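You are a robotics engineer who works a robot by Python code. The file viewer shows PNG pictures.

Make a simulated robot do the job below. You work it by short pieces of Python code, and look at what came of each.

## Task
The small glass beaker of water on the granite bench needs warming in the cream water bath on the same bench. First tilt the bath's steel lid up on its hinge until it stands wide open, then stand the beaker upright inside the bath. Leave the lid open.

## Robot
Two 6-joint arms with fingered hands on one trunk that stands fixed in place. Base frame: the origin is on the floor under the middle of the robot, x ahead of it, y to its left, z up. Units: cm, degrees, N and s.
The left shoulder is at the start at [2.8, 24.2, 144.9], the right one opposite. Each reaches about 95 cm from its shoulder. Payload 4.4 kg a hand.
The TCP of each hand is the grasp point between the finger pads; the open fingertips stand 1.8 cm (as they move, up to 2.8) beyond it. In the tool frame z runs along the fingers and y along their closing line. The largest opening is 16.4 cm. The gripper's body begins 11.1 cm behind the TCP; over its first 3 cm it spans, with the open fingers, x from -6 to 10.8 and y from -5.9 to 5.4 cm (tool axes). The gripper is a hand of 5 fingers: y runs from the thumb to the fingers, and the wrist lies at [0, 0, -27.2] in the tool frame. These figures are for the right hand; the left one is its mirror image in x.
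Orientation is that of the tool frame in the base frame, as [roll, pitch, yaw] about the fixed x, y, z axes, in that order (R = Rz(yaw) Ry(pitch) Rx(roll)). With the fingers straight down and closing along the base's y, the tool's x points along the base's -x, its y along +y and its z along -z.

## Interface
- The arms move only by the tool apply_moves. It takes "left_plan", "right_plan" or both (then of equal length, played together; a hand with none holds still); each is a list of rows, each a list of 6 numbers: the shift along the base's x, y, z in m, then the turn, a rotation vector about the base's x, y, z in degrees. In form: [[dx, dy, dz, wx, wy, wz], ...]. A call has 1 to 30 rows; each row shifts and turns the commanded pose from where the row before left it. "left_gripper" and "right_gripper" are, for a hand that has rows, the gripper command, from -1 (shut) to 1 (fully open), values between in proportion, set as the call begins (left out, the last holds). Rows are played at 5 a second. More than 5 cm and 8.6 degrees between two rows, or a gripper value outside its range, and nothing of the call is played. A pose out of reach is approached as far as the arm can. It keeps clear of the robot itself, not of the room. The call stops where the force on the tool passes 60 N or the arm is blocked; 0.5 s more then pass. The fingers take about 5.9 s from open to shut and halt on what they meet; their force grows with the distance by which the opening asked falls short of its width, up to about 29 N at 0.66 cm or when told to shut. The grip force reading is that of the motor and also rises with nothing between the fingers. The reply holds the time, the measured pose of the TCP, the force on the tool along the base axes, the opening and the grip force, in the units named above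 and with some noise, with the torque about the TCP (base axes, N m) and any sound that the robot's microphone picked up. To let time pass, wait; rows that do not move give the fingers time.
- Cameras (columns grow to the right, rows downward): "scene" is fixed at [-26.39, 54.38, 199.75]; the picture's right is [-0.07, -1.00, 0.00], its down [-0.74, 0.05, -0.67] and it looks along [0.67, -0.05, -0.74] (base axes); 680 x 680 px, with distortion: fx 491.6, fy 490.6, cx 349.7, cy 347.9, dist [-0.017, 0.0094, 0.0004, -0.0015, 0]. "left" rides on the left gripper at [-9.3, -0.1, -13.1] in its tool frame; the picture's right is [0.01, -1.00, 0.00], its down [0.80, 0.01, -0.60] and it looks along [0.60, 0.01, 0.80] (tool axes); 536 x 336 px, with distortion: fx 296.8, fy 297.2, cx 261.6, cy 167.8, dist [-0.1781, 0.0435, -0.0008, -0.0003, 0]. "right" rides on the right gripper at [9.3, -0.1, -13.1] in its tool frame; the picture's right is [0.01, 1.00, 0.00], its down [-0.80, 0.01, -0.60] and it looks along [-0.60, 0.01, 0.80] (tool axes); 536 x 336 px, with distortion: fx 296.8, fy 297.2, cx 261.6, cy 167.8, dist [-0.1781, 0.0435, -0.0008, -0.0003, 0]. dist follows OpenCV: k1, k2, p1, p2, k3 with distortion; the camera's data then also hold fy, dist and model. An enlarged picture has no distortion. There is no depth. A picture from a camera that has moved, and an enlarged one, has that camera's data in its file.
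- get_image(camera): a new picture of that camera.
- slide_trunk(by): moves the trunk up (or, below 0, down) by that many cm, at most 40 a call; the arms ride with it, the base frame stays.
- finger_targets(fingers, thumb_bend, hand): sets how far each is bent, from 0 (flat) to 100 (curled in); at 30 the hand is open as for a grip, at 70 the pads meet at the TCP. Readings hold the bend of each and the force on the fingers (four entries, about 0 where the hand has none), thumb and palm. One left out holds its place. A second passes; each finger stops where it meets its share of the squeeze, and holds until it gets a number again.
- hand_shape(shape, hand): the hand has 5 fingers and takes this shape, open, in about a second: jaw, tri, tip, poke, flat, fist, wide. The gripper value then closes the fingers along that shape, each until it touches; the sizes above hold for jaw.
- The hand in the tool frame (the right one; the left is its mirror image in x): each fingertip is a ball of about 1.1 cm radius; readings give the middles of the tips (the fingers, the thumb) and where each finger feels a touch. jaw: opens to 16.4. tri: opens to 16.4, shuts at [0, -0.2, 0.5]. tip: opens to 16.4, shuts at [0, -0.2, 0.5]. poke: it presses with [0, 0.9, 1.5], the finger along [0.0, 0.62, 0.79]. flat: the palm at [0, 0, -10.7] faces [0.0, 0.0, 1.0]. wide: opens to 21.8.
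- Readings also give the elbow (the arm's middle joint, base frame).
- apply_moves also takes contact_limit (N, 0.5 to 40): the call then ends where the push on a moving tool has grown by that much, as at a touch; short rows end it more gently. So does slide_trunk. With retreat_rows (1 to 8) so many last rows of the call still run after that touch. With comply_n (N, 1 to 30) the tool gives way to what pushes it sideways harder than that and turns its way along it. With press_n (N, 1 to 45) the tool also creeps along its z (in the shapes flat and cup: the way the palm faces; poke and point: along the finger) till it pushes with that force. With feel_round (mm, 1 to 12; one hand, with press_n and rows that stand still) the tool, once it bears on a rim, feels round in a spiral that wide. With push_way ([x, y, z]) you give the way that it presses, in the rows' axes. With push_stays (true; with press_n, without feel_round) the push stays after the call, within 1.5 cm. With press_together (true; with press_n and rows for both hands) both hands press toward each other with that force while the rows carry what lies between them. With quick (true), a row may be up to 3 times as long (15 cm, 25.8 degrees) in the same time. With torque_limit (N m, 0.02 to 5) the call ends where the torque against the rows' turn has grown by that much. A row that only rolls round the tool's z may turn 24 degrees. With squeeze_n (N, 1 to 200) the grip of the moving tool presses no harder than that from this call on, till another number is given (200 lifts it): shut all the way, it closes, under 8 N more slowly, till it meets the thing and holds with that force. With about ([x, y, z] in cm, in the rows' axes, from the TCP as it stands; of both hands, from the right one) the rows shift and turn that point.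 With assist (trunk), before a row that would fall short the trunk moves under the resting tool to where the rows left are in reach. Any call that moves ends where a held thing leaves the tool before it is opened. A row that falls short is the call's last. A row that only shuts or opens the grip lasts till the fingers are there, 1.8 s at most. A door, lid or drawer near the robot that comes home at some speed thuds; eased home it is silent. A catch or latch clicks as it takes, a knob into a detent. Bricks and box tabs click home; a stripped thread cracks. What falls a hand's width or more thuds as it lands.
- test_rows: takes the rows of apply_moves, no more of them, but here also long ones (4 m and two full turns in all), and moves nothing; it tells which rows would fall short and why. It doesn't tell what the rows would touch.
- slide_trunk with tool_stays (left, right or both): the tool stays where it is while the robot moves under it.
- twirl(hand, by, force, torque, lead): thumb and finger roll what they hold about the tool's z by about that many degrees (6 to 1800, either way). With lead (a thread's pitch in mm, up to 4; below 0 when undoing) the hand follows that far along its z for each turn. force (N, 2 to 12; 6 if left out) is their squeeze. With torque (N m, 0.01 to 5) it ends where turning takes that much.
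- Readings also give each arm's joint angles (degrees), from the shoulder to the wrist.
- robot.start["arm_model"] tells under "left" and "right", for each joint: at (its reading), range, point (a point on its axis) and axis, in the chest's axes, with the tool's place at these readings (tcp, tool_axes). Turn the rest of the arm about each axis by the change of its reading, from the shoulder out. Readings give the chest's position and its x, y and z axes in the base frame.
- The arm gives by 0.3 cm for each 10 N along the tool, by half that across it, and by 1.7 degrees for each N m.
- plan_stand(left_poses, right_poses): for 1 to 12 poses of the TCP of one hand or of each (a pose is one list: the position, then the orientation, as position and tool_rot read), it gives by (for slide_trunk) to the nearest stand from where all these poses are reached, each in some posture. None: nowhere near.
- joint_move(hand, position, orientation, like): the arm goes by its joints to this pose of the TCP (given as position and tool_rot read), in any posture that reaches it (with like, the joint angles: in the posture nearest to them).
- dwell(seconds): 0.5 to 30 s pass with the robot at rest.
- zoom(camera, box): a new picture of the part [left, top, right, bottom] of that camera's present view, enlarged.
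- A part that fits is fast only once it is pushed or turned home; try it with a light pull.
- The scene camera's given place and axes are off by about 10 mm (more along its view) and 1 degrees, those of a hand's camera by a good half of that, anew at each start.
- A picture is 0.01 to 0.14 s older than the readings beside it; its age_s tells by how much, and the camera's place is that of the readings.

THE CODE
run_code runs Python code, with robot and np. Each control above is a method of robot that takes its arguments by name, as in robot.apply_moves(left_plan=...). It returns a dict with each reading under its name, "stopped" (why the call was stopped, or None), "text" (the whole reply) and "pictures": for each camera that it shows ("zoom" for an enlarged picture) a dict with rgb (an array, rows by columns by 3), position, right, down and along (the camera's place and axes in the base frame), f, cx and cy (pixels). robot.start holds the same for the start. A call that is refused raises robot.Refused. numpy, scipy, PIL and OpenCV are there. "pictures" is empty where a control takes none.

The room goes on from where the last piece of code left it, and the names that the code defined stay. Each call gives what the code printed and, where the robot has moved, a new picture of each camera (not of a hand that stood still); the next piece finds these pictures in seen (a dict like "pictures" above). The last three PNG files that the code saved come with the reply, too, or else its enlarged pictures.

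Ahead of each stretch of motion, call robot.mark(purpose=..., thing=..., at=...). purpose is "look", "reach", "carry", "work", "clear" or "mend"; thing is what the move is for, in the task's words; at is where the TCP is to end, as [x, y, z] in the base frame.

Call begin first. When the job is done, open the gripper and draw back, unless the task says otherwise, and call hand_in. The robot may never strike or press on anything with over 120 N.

Request:
begin()

```text
The code runs in /workdir/runs/start0.
t: 0.0
left_position: [27.6, 40.53, 158.78]
left_tool_rot: [-179.9, 0.0, -180.0]
left_contact_force: [-0.2, 0.0, 0.5]
left_torque: [0.03, 0.02, 0.0]
left_opening: 16.38
left_finger_force: 0.0
left_shape: jaw
left_bend: [30.0, 30.0]
left_finger forces: [0.1, 0.0, 0.1, 0.1, 0.1, 0.0]
left_fingertips: [[-4.23, 9.31, 0.66], [-1.48, 9.35, 0.63], [1.45, 9.33, 0.6], [4.26, 9.32, 0.54], [-0.08, -9.72, 0.28]]
left_joint angles: [24.2, 145.7, 0.0, 95.5, -31.8, 108.2, -79.4]
left_elbow: [-3.42, 44.27, 173.86]
right_position: [66.16, -24.17, 110.06]
right_tool_rot: [-179.8, 0.0, -180.0]
right_contact_force: [-0.5, -0.2, 0.1]
right_torque: [0.01, -0.02, 0.0]
right_opening: 16.4
right_finger_force: 0.0
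right_shape: jaw
right_bend: [30.0, 30.0]
right_finger forces: [0.0, 0.0, 0.0, 0.1, 0.1, 0.0]
right_fingertips: [[4.34, 9.32, 0.76], [1.45, 9.27, 0.69], [-1.42, 9.31, 0.73], [-4.33, 9.3, 0.75], [-0.04, -9.58, 0.31]]
right_joint angles: [54.8, 15.0, 0.0, 58.8, 17.2, -111.8, -81.5]
right_elbow: [34.43, -27.79, 128.4]
trunk travel left (down, up): [-70.0, 4.2]
chest position: [0.78, 0.19, 144.63]
chest axes: [[1.0, 0.0, -0.0057], [0.0, 1.0, -0.0015], [0.0057, 0.0015, 1.0]]
at 0 s; pictures: scene, right, left
```

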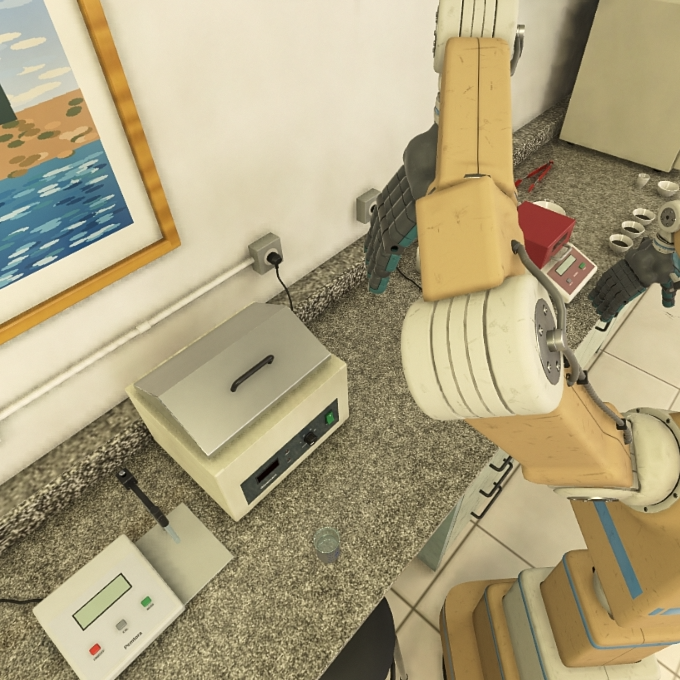

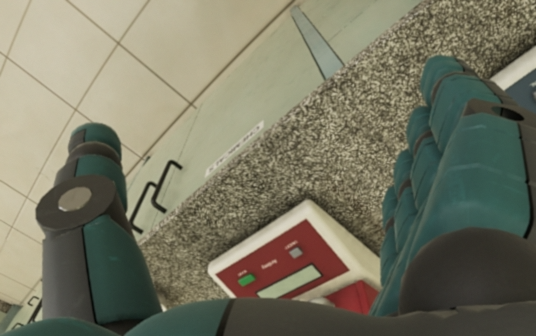

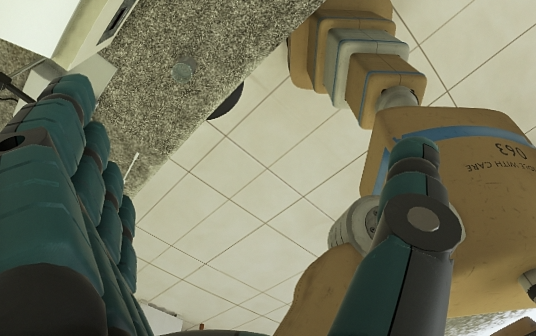

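```python
import json
S=robot.start
for k,v in S.items():
    if k not in('pictures','text'): print(k,v)
for c,p in S['pictures'].items():
    print(c,{k:(v if k!='rgb' else v.shape) for k,v in p.items()})
z1=robot.zoom(camera='scene',box=[110,280,370,540])
z2=robot.zoom(camera='scene',box=[280,500,380,600])
z3=robot.zoom(camera='left',box=[0,0,268,168])
for z in (z1,z2,z3):
    print({k:(v if k!='rgb' else v.shape) for k,v in z['pictures']['zoom'].items()})
```

```text
stopped None
t 0.0
left_position [27.6, 40.53, 158.78]
left_tool_rot [-179.9, 0.0, -180.0]
left_contact_force [-0.2, 0.0, 0.5]
left_torque [0.03, 0.02, 0.0]
left_opening 16.38
left_finger_force 0.0
left_shape jaw
left_bend [30.0, 30.0]
left_finger forces [0.1, 0.0, 0.1, 0.1, 0.1, 0.0]
left_fingertips [[-4.23, 9.31, 0.66], [-1.48, 9.35, 0.63], [1.45, 9.33, 0.6], [4.26, 9.32, 0.54], [-0.08, -9.72, 0.28]]
left_joint angles [24.2, 145.7, 0.0, 95.5, -31.8, 108.2, -79.4]
left_elbow [-3.42, 44.27, 173.86]
right_position [66.16, -24.17, 110.06]
right_tool_rot [-179.8, 0.0, -180.0]
right_contact_force [-0.5, -0.2, 0.1]
right_torque [0.01, -0.02, 0.0]
right_opening 16.4
right_finger_force 0.0
right_shape jaw
right_bend [30.0, 30.0]
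right_finger forces [0.0, 0.0, 0.0, 0.1, 0.1, 0.0]
right_fingertips [[4.34, 9.32, 0.76], [1.45, 9.27, 0.69], [-1.42, 9.31, 0.73], [-4.33, 9.3, 0.75], [-0.04, -9.58, 0.31]]
right_joint angles [54.8, 15.0, 0.0, 58.8, 17.2, -111.8, -81.5]
right_elbow [34.43, -27.79, 128.4]
trunk travel left (down, up) [-70.0, 4.2]
chest position [0.78, 0.19, 144.63]
chest axes [[1.0, 0.0, -0.0057], [0.0, 1.0, -0.0015], [0.0057, 0.0015, 1.0]]
arm_model {'left': {'at': [24.21, 145.72, 0.0, 95.46, -31.76, 108.17, -79.38], 'range': [[-66.0, 170.0], [-23.0, 147.0], [0.0, 0.0], [2.0, 144.0], [-164.0, 164.0], [-115.0, 115.0], [-172.0, 172.0]], 'point': [[1.23, 16.82, 0.14], [2.1, 23.96, 0.33], [-0.65, 30.1, 8.54], [-4.27, 44.03, 28.91], [4.92, 43.93, 34.75], [25.57, 40.02, 41.87], [25.63, 40.03, 36.37]], 'axis': [[0.0016, -0.9549, -0.297], [0.9099, -0.1218, 0.3964], [0.0, 0.0, 0.0], [0.3234, 0.8067, -0.4945], [-0.9305, 0.1763, -0.321], [0.1846, 0.9828, 0.0046], [-0.0102, -0.0028, 0.9999]], 'slides': [False, False, False, False, False, False, False], 'tcp': [25.85, 40.09, 14.68], 'tool_axes': [[-0.9999, 0.0004, -0.0102], [0.0004, 1.0, 0.0028], [0.0102, 0.0028, -0.9999]]}, 'right': {'at': [54.76, 15.05, 0.0, 58.8, 17.21, -111.85, -81.55], 'range': [[-66.0, 170.0], [-23.0, 147.0], [0.0, 0.0], [2.0, 144.0], [-164.0, 164.0], [-115.0, 115.0], [-172.0, 172.0]], 'point': [[1.23, -17.26, 0.09], [2.96, -24.2, 0.94], [11.65, -25.62, -4.97], [33.7, -28.19, -16.36], [44.49, -27.5, -15.1], [64.79, -24.48, -6.64], [64.84, -24.48, -12.14]], 'axis': [[-0.0016, -0.9558, 0.2941], [-0.5729, -0.2402, -0.7836], [0.0, 0.0, 0.0], [0.029, -0.9615, 0.2734], [0.9144, 0.1361, 0.3814], [0.1472, -0.9891, -0.0001], [0.0099, 0.0015, -1.0]], 'slides': [False, False, False, False, False, False, False], 'tcp': [65.05, -24.44, -33.83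], 'tool_axes': [[-1.0, -0.0003, -0.0099], [-0.0003, 1.0, 0.0015], [0.0099, 0.0015, -1.0]]}}
scene {'position': array([-26.39,  54.38, 199.75]), 'right': array([-0.0727, -0.9974,  0.    ]), 'down': array([-0.7374,  0.0537, -0.6733]), 'along': array([ 0.6715, -0.0489, -0.7394]), 'f': 491.6, 'cx': 349.7, 'cy': 347.9, 'fy': 490.6, 'dist': array([-0.017 ,  0.0094,  0.0004, -0.0015,  0.    ]), 'model': 'radial', 'age_s': 0.054, 'rgb': (680, 680, 3)}
right {'position': array([ 56.95, -24.07, 123.14]), 'right': array([-0.0109,  0.9999, -0.0014]), 'down': array([0.801 , 0.0095, 0.5986]), 'along': array([ 0.5985,  0.0054, -0.8011]), 'f': 296.8, 'cx': 261.6, 'cy': 167.8, 'fy': 297.2, 'dist': array([-0.1781,  0.0435, -0.0008, -0.0003,  0.    ]), 'model': 'radial', 'age_s': 0.053, 'rgb': (336, 536, 3)}
left {'position': array([ 36.82,  40.49, 171.96]), 'right': array([-1.230e-02, -9.999e-01,  6.000e-04]), 'down': array([-0.7997,  0.0102,  0.6003]), 'along': array([-0.6003,  0.0069, -0.7998]), 'f': 296.8, 'cx': 261.6, 'cy': 167.8, 'fy': 297.2, 'dist': array([-0.1781,  0.0435, -0.0008, -0.0003,  0.    ]), 'model': 'radial', 'age_s': 0.043, 'rgb': (336, 536, 3)}
{'position': array([-26.39,  54.38, 199.75]), 'right': array([-0.0727, -0.9974,  0.    ]), 'down': array([-0.7374,  0.0537, -0.6733]), 'along': array([ 0.6715, -0.0489, -0.7394]), 'f': 1279.0, 'cx': 625.8, 'cy': 177.6, 'age_s': 0.054, 'rgb': (680, 680, 3)}
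{'position': array([-26.39,  54.38, 199.75]), 'right': array([-0.0727, -0.9974,  0.    ]), 'down': array([-0.7374,  0.0537, -0.6733]), 'along': array([ 0.6715, -0.0489, -0.7394]), 'f': 3310.8, 'cx': 471.7, 'cy': -1027.4, 'age_s': 0.054, 'rgb': (680, 680, 3)}
{'position': array([ 36.82,  40.49, 171.96]), 'right': array([-1.230e-02, -9.999e-01,  6.000e-04]), 'down': array([-0.7997,  0.0102,  0.6003]), 'along': array([-0.6003,  0.0069, -0.7998]), 'f': 486.8, 'cx': 521.1, 'cy': 330.9, 'age_s': 0.043, 'rgb': (332, 536, 3)}
at 0 s; pictures: 002_zoom.png, 003_zoom.png, 004_zoom.png
```

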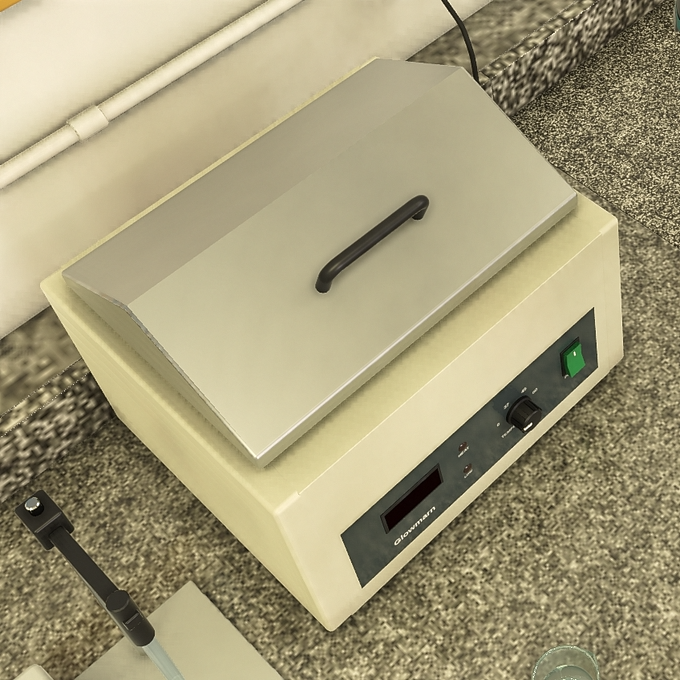

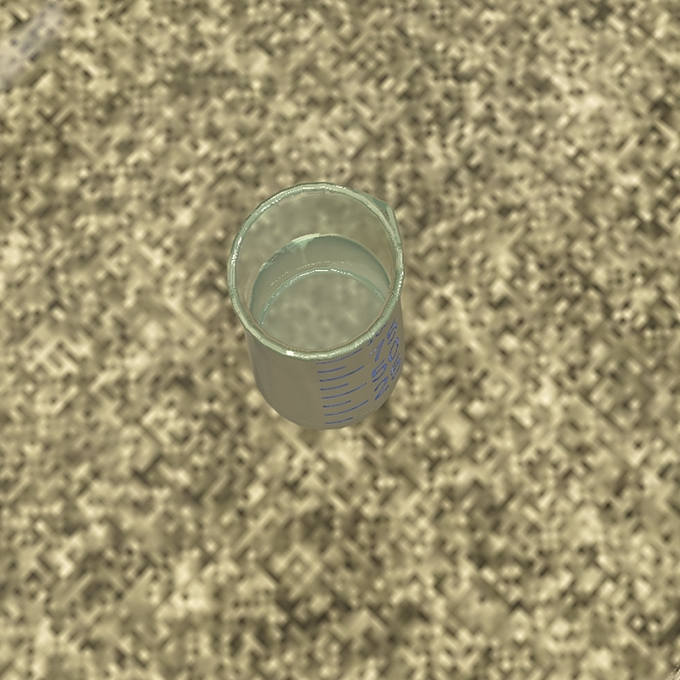

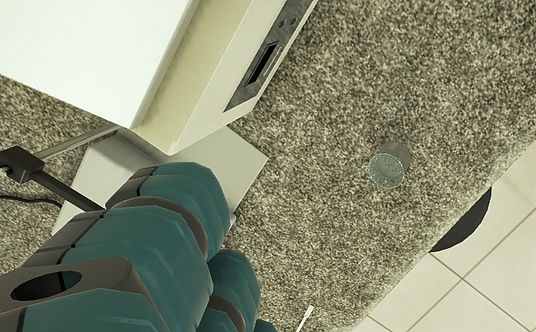

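```python
import cv2
from PIL import Image
def ray(p,u,v):
    if 'dist' in p and p.get('dist') is not None:
        K=np.array([[p['f'],0,p['cx']],[0,p.get('fy',p['f']),p['cy']],[0,0,1]])
        xy=cv2.undistortPointsIter(np.array([[[u,v]]],float),K,np.array(p['dist']),None,None,(3,100,1e-9))[0,0]
    else:
        xy=[(u-p['cx'])/p['f'],(v-p['cy'])/p.get('fy',p['f'])]
    d=xy[0]*np.array(p['right'])+xy[1]*np.array(p['down'])+np.array(p['along'])
    return np.array(p['position'],float),d/np.linalg.norm(d)
def atz(p,u,v,z):
    o,d=ray(p,u,v); return o+d*(z-o[2])/d[2]
def tri(*obs):
    A=np.zeros((3,3));b=np.zeros(3);rs=[]
    for p,u,v in obs:
        o,d=ray(p,u,v);M=np.eye(3)-np.outer(d,d);A+=M;b+=M@o;rs.append((o,M))
    x=np.linalg.solve(A,b)
    return x.round(2),[round(float(np.linalg.norm(M@(x-o))),2) for o,M in rs]
def proj(p,X):
    X=np.atleast_2d(X)-np.array(p['position'])
    c=np.stack([X@np.array(p['right']),X@np.array(p['down']),X@np.array(p['along'])],1)
    K=np.array([[p['f'],0,p['cx']],[0,p.get('fy',p['f']),p['cy']],[0,0,1]])
    d=np.array(p['dist']) if 'dist' in p else np.zeros(5)
    return cv2.projectPoints(c.astype(float),np.zeros(3),np.zeros(3),K,d)[0][:,0]
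def zm(cam,box): return robot.zoom(camera=cam,box=box)['pictures']['zoom']
Z1=z1['pictures']['zoom'];Z2=z2['pictures']['zoom'];Z3=z3['pictures']['zoom']
Z4=zm('left',[140,40,230,96])
Z5=zm('left',[20,0,154,84])
Z6=zm('scene',[150,420,320,620])
```

```text
at 0 s; pictures: 005_zoom.png, 006_zoom.png, 007_zoom.png
```

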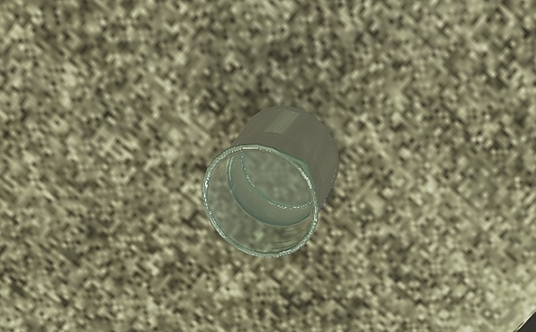

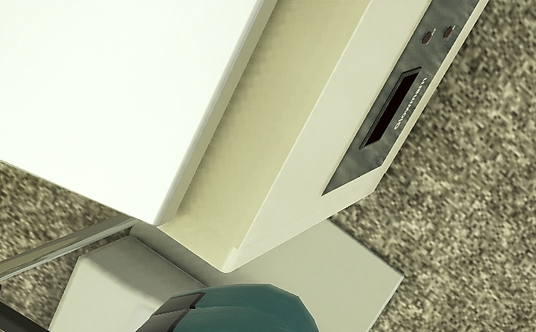

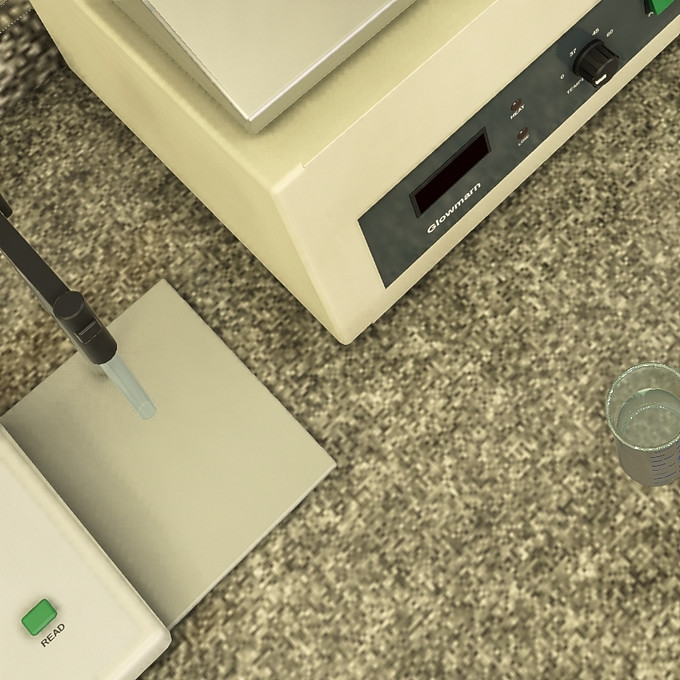

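```python
print('beaker rim',tri((Z2,316,271),(Z4,261,200)))
print('plate corner',tri((Z6,336,463),(Z5,403,277)))
print('lid corner top',tri((Z6,250,121),(Z5,156,224)))
print('bath top corner',tri((Z6,275,192),(Z5,226,270)))
print('panel TL',tri((Z6,358,220),(Z5,322,196)))
print('panel BL',tri((Z6,386,289),(Z5,383,166)))
print('bath bottom',tri((Z6,346,344),(Z5,375,192)))
print('heat led',tri((Z6,516,105),(Z5,428,37)))
print('low led',tri((Z6,523,133),(Z5,449,31)))
print('disp TR',tri((Z6,486,127),(Z5,402,73)))
print('disp TL',tri((Z6,408,190),(Z5,360,149)))
```

```text
beaker rim (array([ 12.46,  58.31, 100.96]), [2.2, 2.2])
plate corner (array([12.78, 77.68, 95.48]), [2.18, 2.18])
lid corner top (array([ 23.21,  78.85, 119.06]), [1.92, 1.92])
bath top corner (array([ 19.95,  77.62, 116.8 ]), [1.93, 1.93])
panel TL (array([ 22.22,  74.77, 108.54]), [2.06, 2.06])
panel BL (array([22.19, 74.65, 99.12]), [2.16, 2.16])
bath bottom (array([19.84, 77.34, 96.49]), [2.06, 2.06])
heat led (array([ 30.93,  65.87, 105.87]), [2.18, 2.18])
low led (array([ 30.95,  65.81, 102.25]), [2.24, 2.24])
disp TR (array([ 29.03,  67.71, 106.74]), [2.24, 2.24])
disp TL (array([ 24.79,  72.14, 106.88]), [1.99, 1.99])
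at 0 s; pictures: none, as the robot has not moved
```

```python
Z7=zm('scene',[330,190,450,310])
Z8=zm('scene',[570,230,680,340])
Z9=zm('scene',[215,335,290,410])
```

```text
at 0 s; pictures: 008_zoom.png, 009_zoom.png, 010_zoom.png
```

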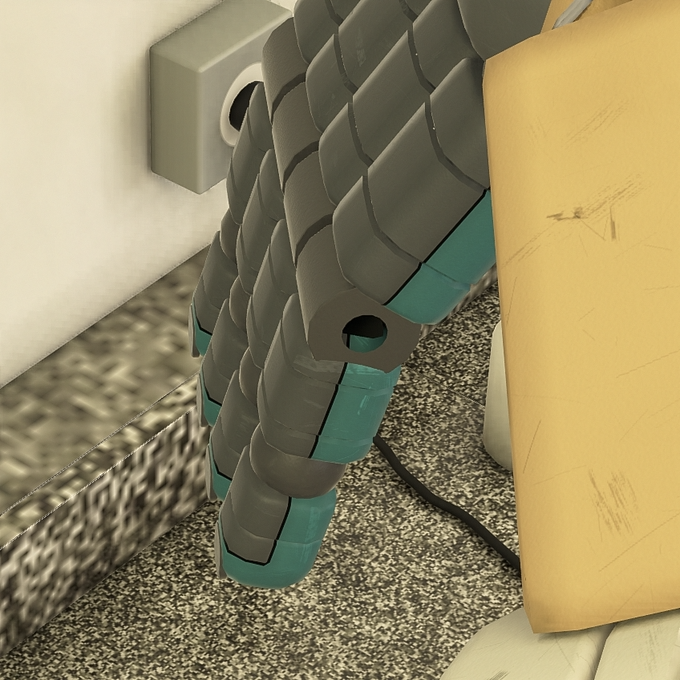

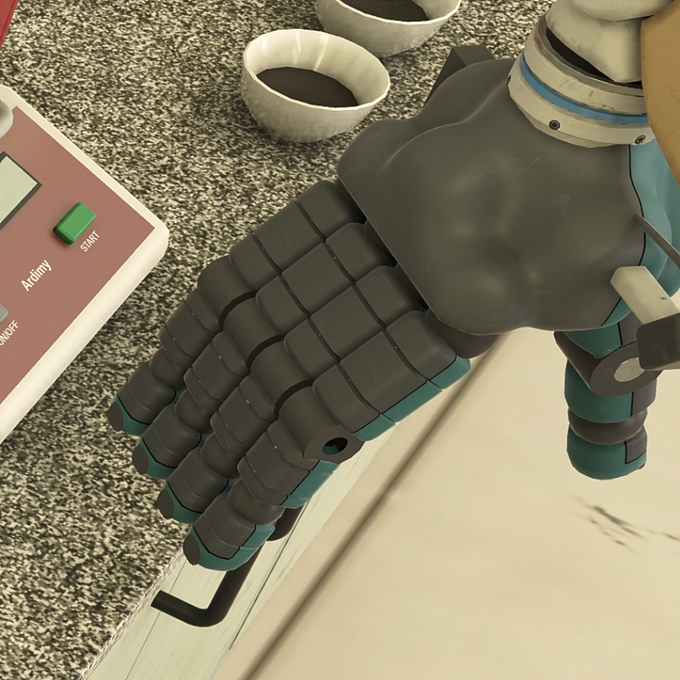

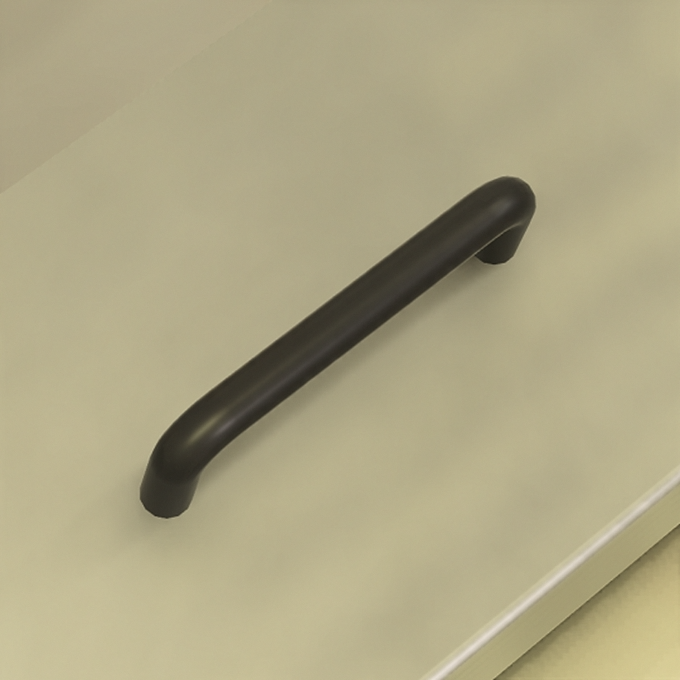

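```python
from scipy.spatial.transform import Rotation as Rot
def Rm(rpy): return Rot.from_euler('xyz',rpy,degrees=True).as_matrix()
def tips(r,h):
    return np.array(r[h+'_position'])+np.array(r[h+'_fingertips'])@Rm(r[h+'_tool_rot']).T
def overlay(p,pts,name,rad=1.1,scale=1):
    im=np.ascontiguousarray(p['rgb']).copy()
    if scale!=1: im=cv2.resize(im,None,fx=scale,fy=scale,interpolation=cv2.INTER_CUBIC)
    uv=proj(p,pts)
    for X,(u,v) in zip(np.atleast_2d(pts),uv):
        d=(X-p['position'])@p['along']
        cv2.circle(im,(int(round((u+.5)*scale-.5)),int(round((v+.5)*scale-.5))),max(1,int(rad*p['f']/d*scale)),(255,0,0),1)
    Image.fromarray(im).save(name); return uv.round(1)
print(overlay(Z7,tips(S,'left'),'a.png'))
print(overlay(Z8,tips(S,'right'),'b.png'))
print(overlay(S['pictures']['left'],tips(S,'left'),'c.png',scale=2))
```

```text
[[123.6 296. ]
 [130.4 361.1]
 [140.7 434.5]
 [150.8 508.2]
 [909.4 348.7]]
[[ 98.9 545.4]
 [ 74.5 498.5]
 [ 48.2 455.2]
 [ 23.5 412.2]
 [476.4 447.2]]
[[ 82.1  85.9]
 [ 96.8 132. ]
 [112.  173.3]
 [124.9 206.9]
 [430.3 152.9]]
at 0 s; pictures: a.png, b.png, c.png
```

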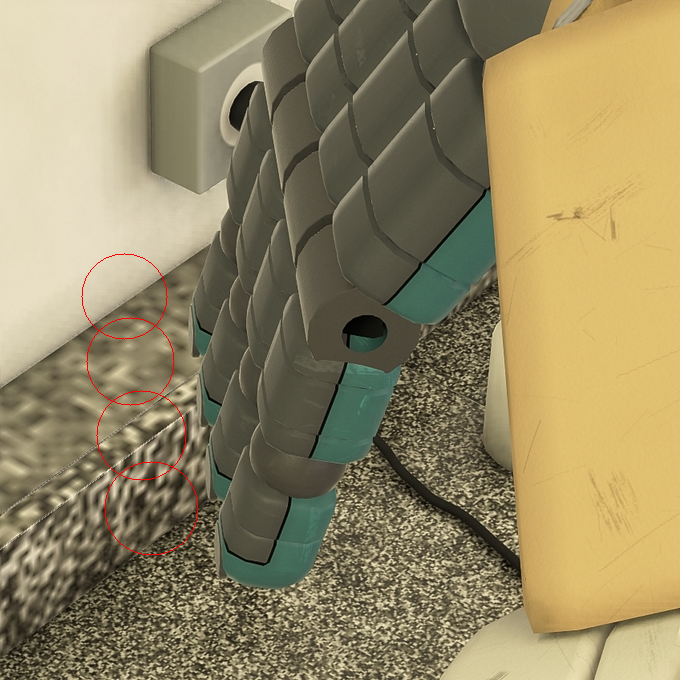

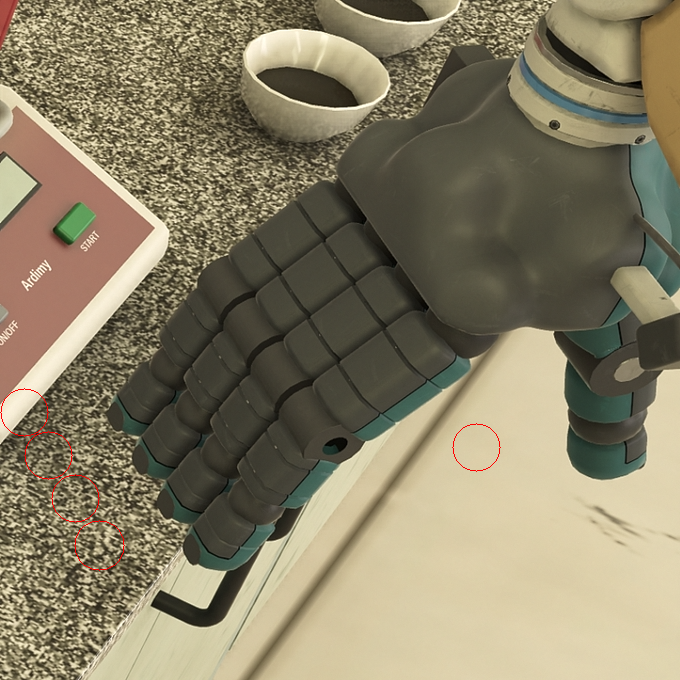

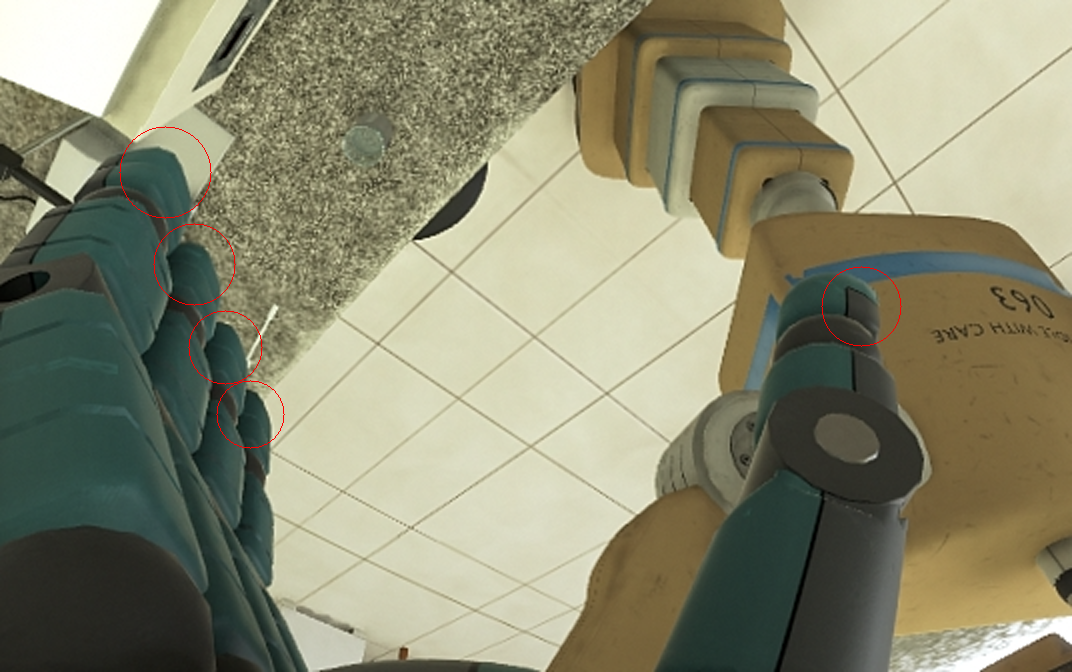

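```python
Z10=zm('left',[130,110,370,320])
Z11=zm('scene',[115,360,225,470])
Z12=zm('scene',[245,290,355,400])
Image.fromarray(cv2.resize(Z10['rgb'],None,fx=2,fy=2,interpolation=cv2.INTER_CUBIC)).save('a.png')
Image.fromarray(Z11['rgb']).save('b.png');Image.fromarray(Z12['rgb']).save('c.png')
```

```text
at 0 s; pictures: a.png, b.png, c.png
```

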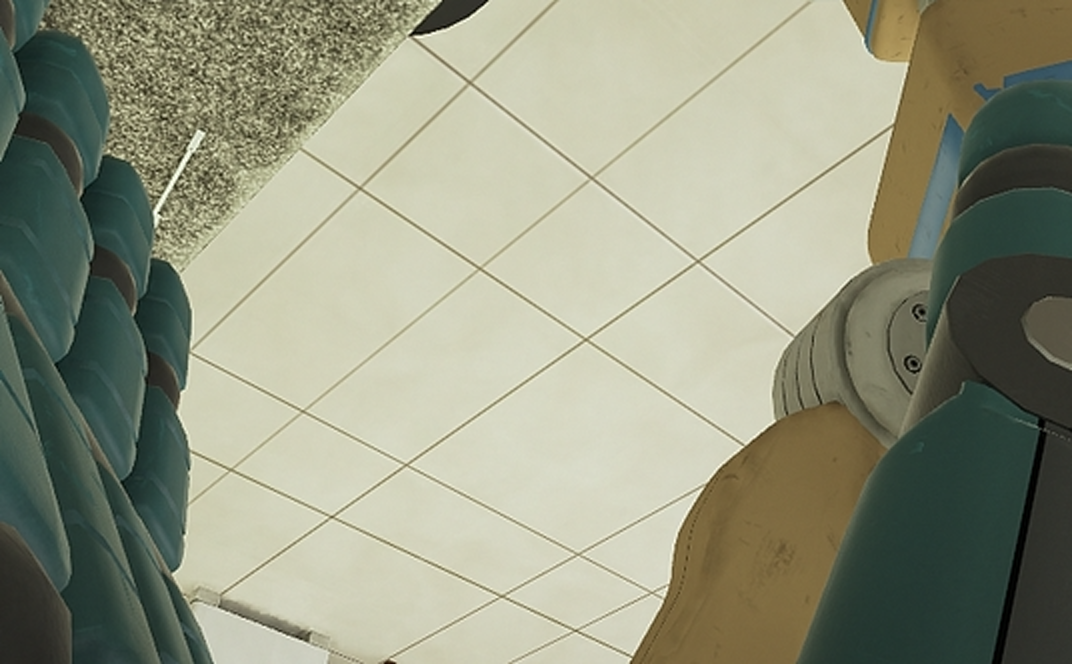

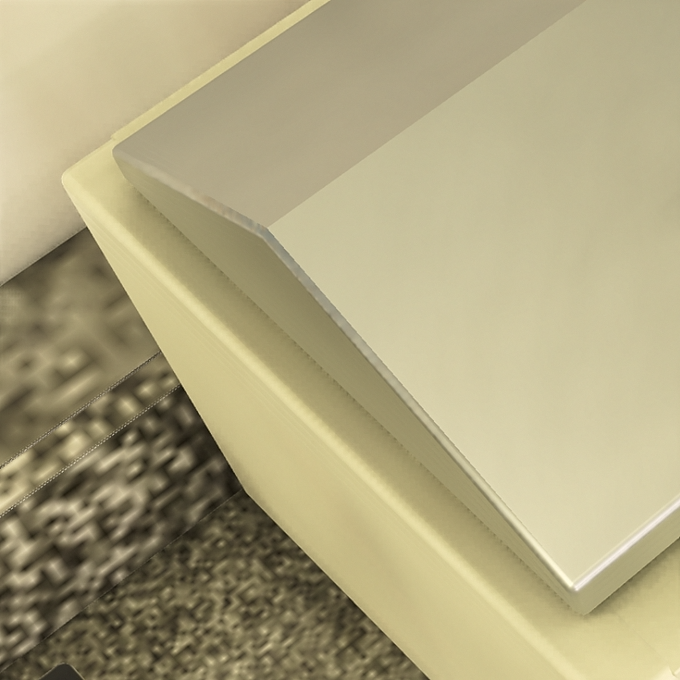

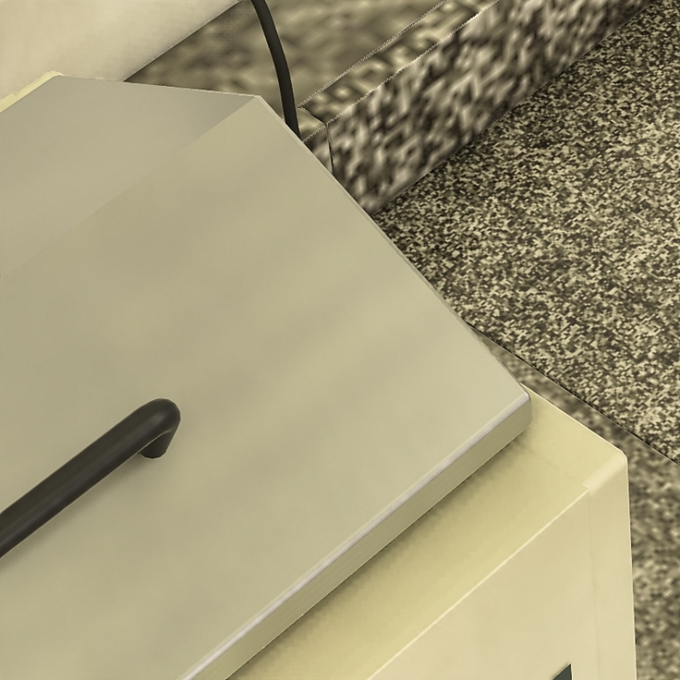

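```python
from scipy.optimize import least_squares
def corr(p,c):
    A=np.stack([p['right'],p['down'],p['along']],1)
    q=dict(p); B=A@Rot.from_rotvec(np.radians(c[3:6])).as_matrix()
    q['position']=np.array(p['position'])+A@c[:3]; q['right'],q['down'],q['along']=B.T
    return q
L0=S['pictures']['left'];SC=S['pictures']['scene']
h2=lambda u,v:((u+.5)/2-.5,(v+.5)/2-.5)
P0=dict(ox=32,oy=62,yaw=-45,W=36,D=30,zb=93,zt=114,lw=33,lf=3,lb=28,lh=1.5,rw=19,rh=7,hl=11,hw=10,hs=3,tx=-60,ty=60,tyaw=-45,ts=45)
names=list(P0)
def frame(P):
    a=np.radians(P['yaw']);U=np.array([np.cos(a),np.sin(a),0]);Wd=np.array([-np.sin(a),np.cos(a),0])
    return (lambda u,w,z:np.array([P['ox'],P['oy'],0])+u*U+w*Wd+np.array([0,0,z])),U,Wd
tl=tips(S,'left');tr=tips(S,'right')
free=[[('s',Z2,316,271),('l',Z4,261,200)],[('s',Z6,336,463),('l',Z5,403,277)],[('s',Z6,358,220),('l',Z5,322,196)],[('s',Z6,386,289),('l',Z5,383,166)],[('s',Z6,516,105),('l',Z5,428,37)],[('s',Z6,523,133),('l',Z5,449,31)]]
def model_obs(P):
    F,U,Wd=frame(P);W=P['W']/2;l=P['lw']/2;zt=P['zt'];zb=P['zb']
    o=[]
    for X,uv in [(F(-W,0,zt),(276,509)),(F(W,0,zt),(618,219)),(F(-W,P['D'],zt),(39,284)),(F(W,P['D'],zt),(376,56)),(F(-W,0,zb),(331,633)),(F(W,0,zb),(624,358)),
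        (F(-l,P['lf'],zt+P['lh']),(257,459)),(F(-l,P['lf'],zt),(263,468)),(F(l,P['lf'],zt+P['lh']),(577,194)),(F(l,P['lf'],zt),(578,208)),
        (F(-l,P['rw'],zt+P['rh']),(127,305)),(F(l,P['rw'],zt+P['rh']),(464,67)),(F(-l,P['lb'],zt+P['lh']),(61,272)),(F(l,P['lb'],zt+P['lh']),(379,58))]:
        o.append(('s',Z1,uv,X,0.2))
    o+=[('l',Z5,(156,225),F(-l,P['lf'],zt+P['lh']),.15),('l',Z5,(226,273),F(-W,0,zt),.2),('l',Z5,(375,193),F(-W,0,zb),.2)]
    sl=np.arctan2(P['rh']-P['lh'],P['rw']-P['lf']);hz=zt+P['lh']+(P['hw']-P['lf'])*np.tan(sl)
    o+=[('s',Z9,(166,494),F(-P['hl']/2,P['hw'],hz),.15),('s',Z9,(494,243),F(P['hl']/2,P['hw'],hz),.15)]
    for X,uv in zip(tl[:4],[(238,322),(248,392),(260,464),(272,540)]): o.append(('s',Z7,uv,X,.3))
    for X,uv in zip(tr,[(215,542),(190,497),(163,453),(137,410),(607,450)]): o.append(('s',Z8,uv,X,.4))
    for X,uv in zip(tl[[0,1,2,3,4]],[(140,192),(178,283),(208,358),(236,424),(829,315)]): o.append(('l',L0,h2(*uv),X,.25))
    a=np.radians(P['tyaw']);e1=np.array([np.cos(a),np.sin(a),0]);e2=np.array([-np.sin(a),np.cos(a),0])
    for (i,j),uv in {(0,0):(470,83),(0,1):(592,177),(0,2):(697,261),(1,0):(360,188),(1,1):(480,268),(1,2):(587,339),(2,1):(303,411),(2,2):(407,465),(2,3):(579,554),(3,1):(232,469),(3,2):(332,516),(3,3):(502,595),(3,4):(576,631)}.items():
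        o.append(('l',Z10,h2(*uv),np.array([P['tx'],P['ty'],0])-i*P['ts']*e1-j*P['ts']*e2,.3))
    return o
extra_fns=[]
def resid(x,show=False):
    C={'s':x[:6],'l':x[6:12]};P=dict(zip(names,x[12:]))
    r=[C['s']/np.array([1,1,1.5,1,1,1]),C['l']/.6]
    ob=model_obs(P)
    for f in extra_fns: ob+=f(P)
    for c,p,uv,X,s in ob:
        o,d=ray(corr(p,C[c]),*uv);e=np.cross(X-o,d);r.append(e/s)
        if show: print(c,np.round(uv),np.linalg.norm(e).round(2),end='; ')
    for ob in free:
        A=np.zeros((3,3));b=np.zeros(3);rs=[]
        for c,p,u,v in ob:
            o,d=ray(corr(p,C[c]),u,v);M=np.eye(3)-np.outer(d,d);A+=M;b+=M@o;rs.append((o,M))
        X=np.linalg.solve(A,b)
        for o,M in rs: r.append(M@(X-o)/.1)
        if show: print('\nfree',X.round(2),[np.linalg.norm(M@(X-o)).round(2) for o,M in rs],end='')
    r.append([(P['hs']-3)*.01])
    return np.concatenate(r)
sol=least_squares(resid,np.r_[np.zeros(12),list(P0.values())])
x=sol.x;resid(x,True)
cov=np.linalg.inv(sol.jac.T@sol.jac);sd=np.sqrt(np.diag(cov))
print('\n',x[:6].round(2),sd[:6].round(2),x[6:12].round(2),sd[6:12].round(2))
P=dict(zip(names,x[12:]));print({k:(round(v,2),round(s,2)) for (k,v),s in zip(P.items(),sd[12:])})
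```

```text
s [276 509] 0.38; s [618 219] 0.38; s [ 39 284] 0.48; s [376  56] 0.39; s [331 633] 0.21; s [624 358] 1.5; s [257 459] 0.25; s [263 468] 0.51; s [577 194] 0.36; s [578 208] 0.28; s [127 305] 0.39; s [464  67] 0.19; s [ 61 272] 0.09; s [379  58] 0.53; l [156 225] 0.93; l [226 273] 1.0; l [375 193] 2.93; s [166 494] 0.14; s [494 243] 0.15; s [238 322] 0.7; s [248 392] 0.65; s [260 464] 0.49; s [272 540] 0.44; s [215 542] 0.71; s [190 497] 0.49; s [163 453] 0.37; s [137 410] 0.22; s [607 450] 0.62; l [70. 96.] 0.73; l [ 89. 141.] 0.65; l [104. 179.] 1.2; l [118. 212.] 1.88; l [414. 157.] 3.15; l [235.  41.] 6.73; l [296.  88.] 2.11; l [348. 130.] 2.95; l [180.  94.] 6.99; l [240. 134.] 4.99; l [293. 169.] 7.82; l [151. 205.] 12.85; l [203. 232.] 14.99; l [289. 277.] 8.35; l [116. 234.] 3.45; l [166. 258.] 10.5; l [251. 297.] 9.57; l [288. 315.] 7.28; 
free [20.23 57.24 80.57] [np.float64(0.13), np.float64(0.13)]
free [22.02 81.4  66.43] [np.float64(0.2), np.float64(0.2)]
free [30.96 77.18 89.36] [np.float64(0.02), np.float64(0.02)]
free [32.73 77.66 73.41] [np.float64(0.01), np.float64(0.01)]
free [41.61 67.06 85.55] [np.float64(0.17), np.float64(0.17)]
free [42.59 67.06 79.25] [np.float64(0.17), np.float64(0.17)]
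 [-1.74 -3.08  4.86 -1.74 -0.17 -1.41] [0.33 0.32 0.92 0.22 0.25 0.25] [-2.19  1.66  3.62  9.52  4.05  5.17] [0.15 0.13 0.22 0.17 0.25 0.27]
{'ox': (np.float64(42.5), np.float64(0.38)), 'oy': (np.float64(65.66), np.float64(0.45)), 'yaw': (np.float64(-44.22), np.float64(0.32)), 'W': (np.float64(40.99), np.float64(0.71)), 'D': (np.float64(34.41), np.float64(0.62)), 'zb': (np.float64(74.49), np.float64(1.69)), 'zt': (np.float64(101.12), np.float64(1.16)), 'lw': (np.float64(38.65), np.float64(0.65)), 'lf': (np.float64(3.52), np.float64(0.16)), 'lb': (np.float64(32.06), np.float64(0.59)), 'lh': (np.float64(2.23), np.float64(0.25)), 'rw': (np.float64(18.88), np.float64(0.41)), 'rh': (np.float64(9.09), np.float64(0.41)), 'hl': (np.float64(11.08), np.float64(0.29)), 'hw': (np.float64(10.92), np.float64(0.25)), 'hs': (np.float64(3.0), np.float64(100.0)), 'tx': (np.float64(-24.72), np.float64(0.53)), 'ty': (np.float64(51.59), np.float64(0.67)), 'tyaw': (np.float64(-50.22), np.float64(0.32)), 'ts': (np.float64(38.83), np.float64(0.18))}
at 0 s; pictures: none, as the robot has not moved
```

```python
T={(0,0):(470,83),(0,1):(592,177),(0,2):(697,261),(1,0):(360,188),(1,1):(480,268),(1,2):(587,339),(2,1):(303,411),(2,2):(407,465),(2,3):(579,554),(3,1):(232,469),(3,2):(332,516),(3,3):(502,595),(3,4):(576,631)}
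for k,uv in T.items():
    X=atz(Z10,*h2(*uv),0);print(k,X.round(1),((X[0]-X[1])*.7071).round(1),((X[0]+X[1])*.7071).round(1))
```

```text
(0, 0) [-65.2  65.7   0. ] -92.6 0.4
(0, 1) [-92.5  37.8   0. ] -92.1 -38.6
(0, 2) [-120.8    9.9    0. ] -92.4 -78.5
(1, 0) [-95.2  95.8   0. ] -135.0 0.4
(1, 1) [-122.6   67.9    0. ] -134.7 -38.7
(1, 2) [-150.7   39.3    0. ] -134.4 -78.8
(2, 1) [-182.   127.5    0. ] -218.8 -38.6
(2, 2) [-210.3   98.8    0. ] -218.6 -78.8
(2, 3) [-265.4   42.7    0. ] -217.9 -157.4
(3, 1) [-211.7  156.9    0. ] -260.7 -38.7
(3, 2) [-239.6  128.9    0. ] -260.5 -78.3
(3, 3) [-294.4   72.8    0. ] -259.7 -156.7
(3, 4) [-323.4   44.5    0. ] -260.2 -197.2
at 0 s; pictures: none, as the robot has not moved
```

```python
_mo=model_obs
P0.update(ts=42,ts2=39.5,tx=-65,ty=65.7);names=list(P0)
def model_obs(P):
    o=[q for q in _mo(P) if q[1] is not Z10]
    a=np.radians(P['tyaw']);e1=np.array([np.cos(a),np.sin(a),0]);e2=np.array([-np.sin(a),np.cos(a),0])
    for (i,j),uv in T.items():
        i=[0,1,3,4][i];j=[0,1,2,4,5][j]
        o.append(('l',Z10,h2(*uv),np.array([P['tx'],P['ty'],0])-i*P['ts']*e1-j*P['ts2']*e2,.4))
    return o
def fit(x0=None):
    global x,P,sol
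    sol=least_squares(resid,np.r_[np.zeros(12),list(P0.values())] if x0 is None else x0)
    x=sol.x;resid(x,True)
    cov=np.linalg.inv(sol.jac.T@sol.jac);sd=np.sqrt(np.diag(cov))
    print('\n',x[:6].round(2),sd[:6].round(2),x[6:12].round(2),sd[6:12].round(2))
    P=dict(zip(names,x[12:]));print({k:(round(float(v),2),round(float(s),2)) for (k,v),s in zip(P.items(),sd[12:])})
fit()
```

```text
s [276 509] 0.23; s [618 219] 0.07; s [ 39 284] 0.21; s [376  56] 0.08; s [331 633] 0.1; s [624 358] 0.06; s [257 459] 0.08; s [263 468] 0.21; s [577 194] 0.05; s [578 208] 0.03; s [127 305] 0.12; s [464  67] 0.04; s [ 61 272] 0.09; s [379  58] 0.17; l [156 225] 0.02; l [226 273] 0.09; l [375 193] 0.13; s [166 494] 0.05; s [494 243] 0.05; s [238 322] 0.05; s [248 392] 0.15; s [260 464] 0.09; s [272 540] 0.1; s [215 542] 0.24; s [190 497] 0.13; s [163 453] 0.13; s [137 410] 0.1; s [607 450] 0.27; l [70. 96.] 0.15; l [ 89. 141.] 0.11; l [104. 179.] 0.03; l [118. 212.] 0.04; l [414. 157.] 0.14; l [235.  41.] 0.34; l [296.  88.] 0.37; l [348. 130.] 0.11; l [180.  94.] 0.35; l [240. 134.] 0.3; l [293. 169.] 0.23; l [151. 205.] 0.33; l [203. 232.] 0.31; l [289. 277.] 0.24; l [116. 234.] 0.12; l [166. 258.] 0.11; l [251. 297.] 0.42; l [288. 315.] 0.31; 
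free [12.94 60.06 99.68] [np.float64(0.0), np.float64(0.0)]
free [13.15 80.17 93.49] [np.float64(0.02), np.float64(0.02)]
free [ 22.86  77.22 106.64] [np.float64(0.01), np.float64(0.01)]
free [22.84 77.16 96.92] [np.float64(0.01), np.float64(0.01)]
free [ 31.91  68.13 103.65] [np.float64(0.0), np.float64(0.0)]
free [31.94 68.1  99.92] [np.float64(0.01), np.float64(0.01)]
 [-1.33 -0.87  0.15 -0.16 -1.31  0.27] [0.36 0.38 0.93 0.26 0.26 0.28] [ 0.75 -0.41 -0.31 -0.21 -0.05  0.18] [0.19 0.13 0.22 0.16 0.31 0.34]
{'ox': (33.35, 0.29), 'oy': (66.82, 0.39), 'yaw': (-45.38, 0.34), 'W': (37.04, 0.58), 'D': (32.0, 0.54), 'zb': (94.16, 1.2), 'zt': (115.62, 0.82), 'lw': (34.21, 0.52), 'lf': (3.48, 0.15), 'lb': (29.76, 0.52), 'lh': (1.87, 0.23), 'rw': (16.59, 0.39), 'rh': (8.83, 0.39), 'hl': (9.87, 0.27), 'hw': (9.73, 0.24), 'hs': (3.0, 100.0), 'tx': (-65.18, 0.67), 'ty': (65.34, 1.01), 'tyaw': (-45.15, 0.42), 'ts': (42.3, 0.36), 'ts2': (39.84, 0.23)}
at 0 s; pictures: none, as the robot has not moved
```

```python
cs=lambda p:corr(p,x[:6]); cl=lambda p:corr(p,x[6:12])
F,U,Wd=frame(P);UP=np.array([0,0,1.])
def B(X):
    d=np.array(X)-F(0,0,0);return np.array([d@U,d@Wd,d[...,2]]).T.round(2)
sl=np.arctan2(P['rh']-P['lh'],P['rw']-P['lf']);hz=P['zt']+P['lh']+(P['hw']-P['lf'])*np.tan(sl)
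print(np.degrees(sl),hz)
pts=[]
for s in (1,2,3,4):
    for u in (-P['hl']/2,0,P['hl']/2): pts.append(F(u,P['hw']-s*np.sin(sl),hz+s*np.cos(sl)))
overlay(cs(Z9),np.array(pts),'a.png',rad=.6)
pts=[]
for s in (1,2,3,4):
    for u in (-P['hl']/2,0,P['hl']/2): pts.append(F(u,P['hw'],hz+s))
overlay(cs(Z9),np.array(pts),'b.png',rad=.6)
# bench, splash, wall
for n,p,uv in [('splash foot',Z12,(500,118)),('splash foot',Z11,(150,560)),('bench edge',SC,(385,595)),('bench edge',SC,(495,450)),('bench edge',SC,(320,678))]:
    print(n,B(atz(cs(p),*uv,92.7)))
print('edge l',B(atz(cl(Z10),*h2(302,148),92.7)),B(atz(cl(Z10),*h2(410,34),92.7)))
for z in (99,100,101,102,103,104):
    print(z,'top front',B(atz(cs(Z11),90,447,z)),'top back',B(atz(cs(Z11),80,410,z)),'upper',B(atz(cs(Z11),40,258,z)))
# beaker
for uv in [(228,270),(404,272),(316,183),(316,360)]: print(atz(cs(Z2),*uv,99.68).round(2))
for z in (92,92.5,93,93.5): print(z,atz(cs(Z2),322,430,z).round(2),atz(cl(Z4),300,109,z).round(2))
Z13=zm('scene',[0,200,320,520]);Image.fromarray(Z13['rgb']).save('c.png')
```

```text
27.973808083383148 120.81694571405491
splash foot [45.15 33.76 92.7 ]
splash foot [-22.85  33.56  92.7 ]
bench edge [ -8.1  -33.83  92.7 ]
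bench edge [ 35.77 -33.11  92.7 ]
bench edge [-27.06 -33.9   92.7 ]
edge l [-39.06 -33.79  92.7 ] [-19.39 -33.61  92.7 ]
99 top front [-22.25  34.96  99.  ] top back [-21.58  36.81  99.  ] upper [-18.65  44.76  99.  ]
100 top front [-22.36  34.12 100.  ] top back [-21.69  35.95 100.  ] upper [-18.79  43.82 100.  ]
101 top front [-22.47  33.28 101.  ] top back [-21.81  35.09 101.  ] upper [-18.94  42.89 101.  ]
102 top front [-22.58  32.45 102.  ] top back [-21.93  34.24 102.  ] upper [-19.08  41.96 102.  ]
103 top front [-22.69  31.61 103.  ] top back [-22.05  33.38 103.  ] upper [-19.23  41.02 103.  ]
104 top front [-22.8   30.77 104.  ] top back [-22.16  32.53 104.  ] upper [-19.38  40.09 104.  ]
[13.15 62.72 99.68]
[12.72 57.4  99.68]
[15.64 59.98 99.68]
[10.3  60.13 99.68]
92 [10.86 60.35 92.  ] [14.88 59.43 92.  ]
92.5 [10.7  60.33 92.5 ] [15.02 59.3  92.5 ]
93 [10.53 60.31 93.  ] [15.16 59.18 93.  ]
93.5 [10.36 60.28 93.5 ] [15.3  59.06 93.5 ]
at 0 s; pictures: a.png, b.png, c.png
```

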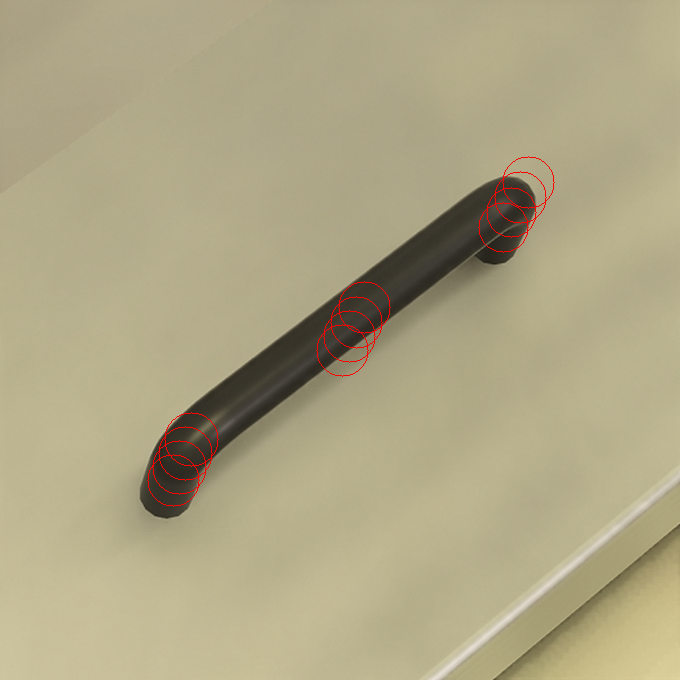

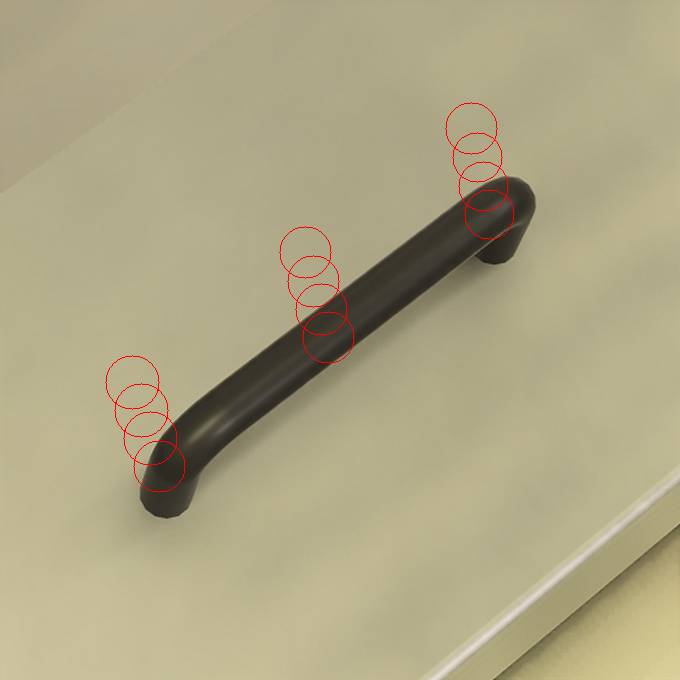

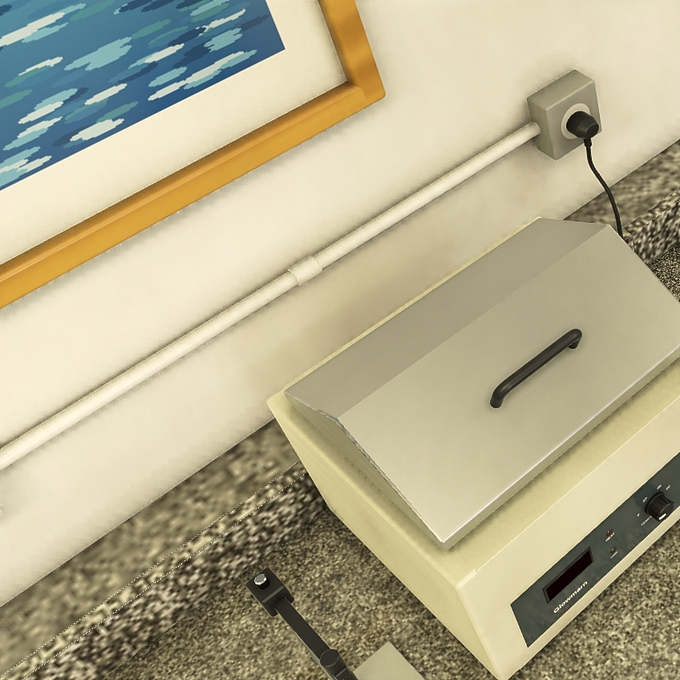

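```python
AM=S['arm_model']['left']
def fk(q,chest=None,axes=None):
    chest=np.array(S['chest position'] if chest is None else chest);A=np.array(S['chest axes'] if axes is None else axes).T
    R=np.eye(3);t=np.zeros(3);pts=[]
    for i in range(7):
        p=np.array(AM['point'][i]);pts.append(R@p+t)
        if i==2: continue
        Ri=Rot.from_rotvec(np.array(AM['axis'][i])*np.radians(q[i]-AM['at'][i])).as_matrix()
        t=t+R@(p-Ri@p);R=R@Ri
    return chest+A@(R@np.array(AM['tcp'])+t),A@R@np.array(AM['tool_axes']).T,chest+np.array(pts)@A.T
rng_=np.array(AM['range']);ix=[0,1,3,4,5,6]
def ik(p,R,q0,chest=None):
    def f(v):
        q=np.zeros(7);q[ix]=v;pp,RR,_=fk(q,chest)
        return np.r_[pp-p,30*Rot.from_matrix(RR@R.T).as_rotvec()]
    s=least_squares(f,np.clip(np.array(q0,float)[ix],rng_[ix,0]+.01,rng_[ix,1]-.01),bounds=(rng_[ix,0],rng_[ix,1]))
    q=np.zeros(7);q[ix]=s.x;return q,np.linalg.norm(s.fun)
print(fk(S['left_joint angles'])[0], B(fk(S['left_joint angles'])[2][1]))
def intool(r,p,u,v,xp):
    o,d=ray(cl(p),u,v);R=Rm(r['left_tool_rot']);o=R.T@(o-np.array(r['left_position']));d=R.T@d
    return (o+d*(xp-o[0])/d[0]).round(2)
for xp in (-1.0,-1.3,-1.6): print('thumb joint',intool(S,L0,423,218.5,xp),intool(S,L0,461,232,xp),intool(S,L0,385,208,xp))
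print('thumb dip',intool(S,L0,413,178,0),'prox low',intool(S,L0,327,335,0),intool(S,L0,443,335,0))
print('finger pip',intool(S,L0,11,143,-5.5))
for wv in (43.2,50.6):
    for n,uv in [('frame corner',(384,96)),('clip',(305,270)),('socket',(575,122))]:
        o,d=ray(cs(Z13),*uv);t=(wv-2-(o-F(0,0,0))@Wd)/(d@Wd);print(wv,n,B(o+t*d))
Z14=zm('left',[300,120,536,336]);Z15=zm('right',[0,100,240,336]);Z16=zm('scene',[490,80,610,200])
```

```text
[ 26.69753301  40.31770113 159.07445782] [  8.97 -51.66 144.91]
thumb joint [-1.   -7.36 -5.26] [-1.   -8.71 -6.1 ] [-1.   -5.9  -4.56]
thumb joint [-1.3  -7.13 -5.53] [-1.3  -8.44 -6.34] [-1.3  -5.72 -4.86]
thumb joint [-1.6  -6.91 -5.8 ] [-1.6  -8.17 -6.58] [-1.6  -5.55 -5.16]
thumb dip [ 0.   -8.81 -1.4 ] prox low [ 0.   -2.78 -9.31] [ 0.   -6.71 -9.66]
finger pip [-5.5   7.23 -6.14]
43.2 frame corner [  8.58  41.2  134.3 ]
43.2 clip [ -6.72  41.2  119.53]
43.2 socket [ 32.75  41.2  116.81]
50.6 frame corner [ 12.    48.6  128.94]
50.6 clip [ -4.55  48.6  112.96]
50.6 socket [ 38.13  48.6  110.03]
at 0 s; pictures: 015_zoom.png, 016_zoom.png, 017_zoom.png
```

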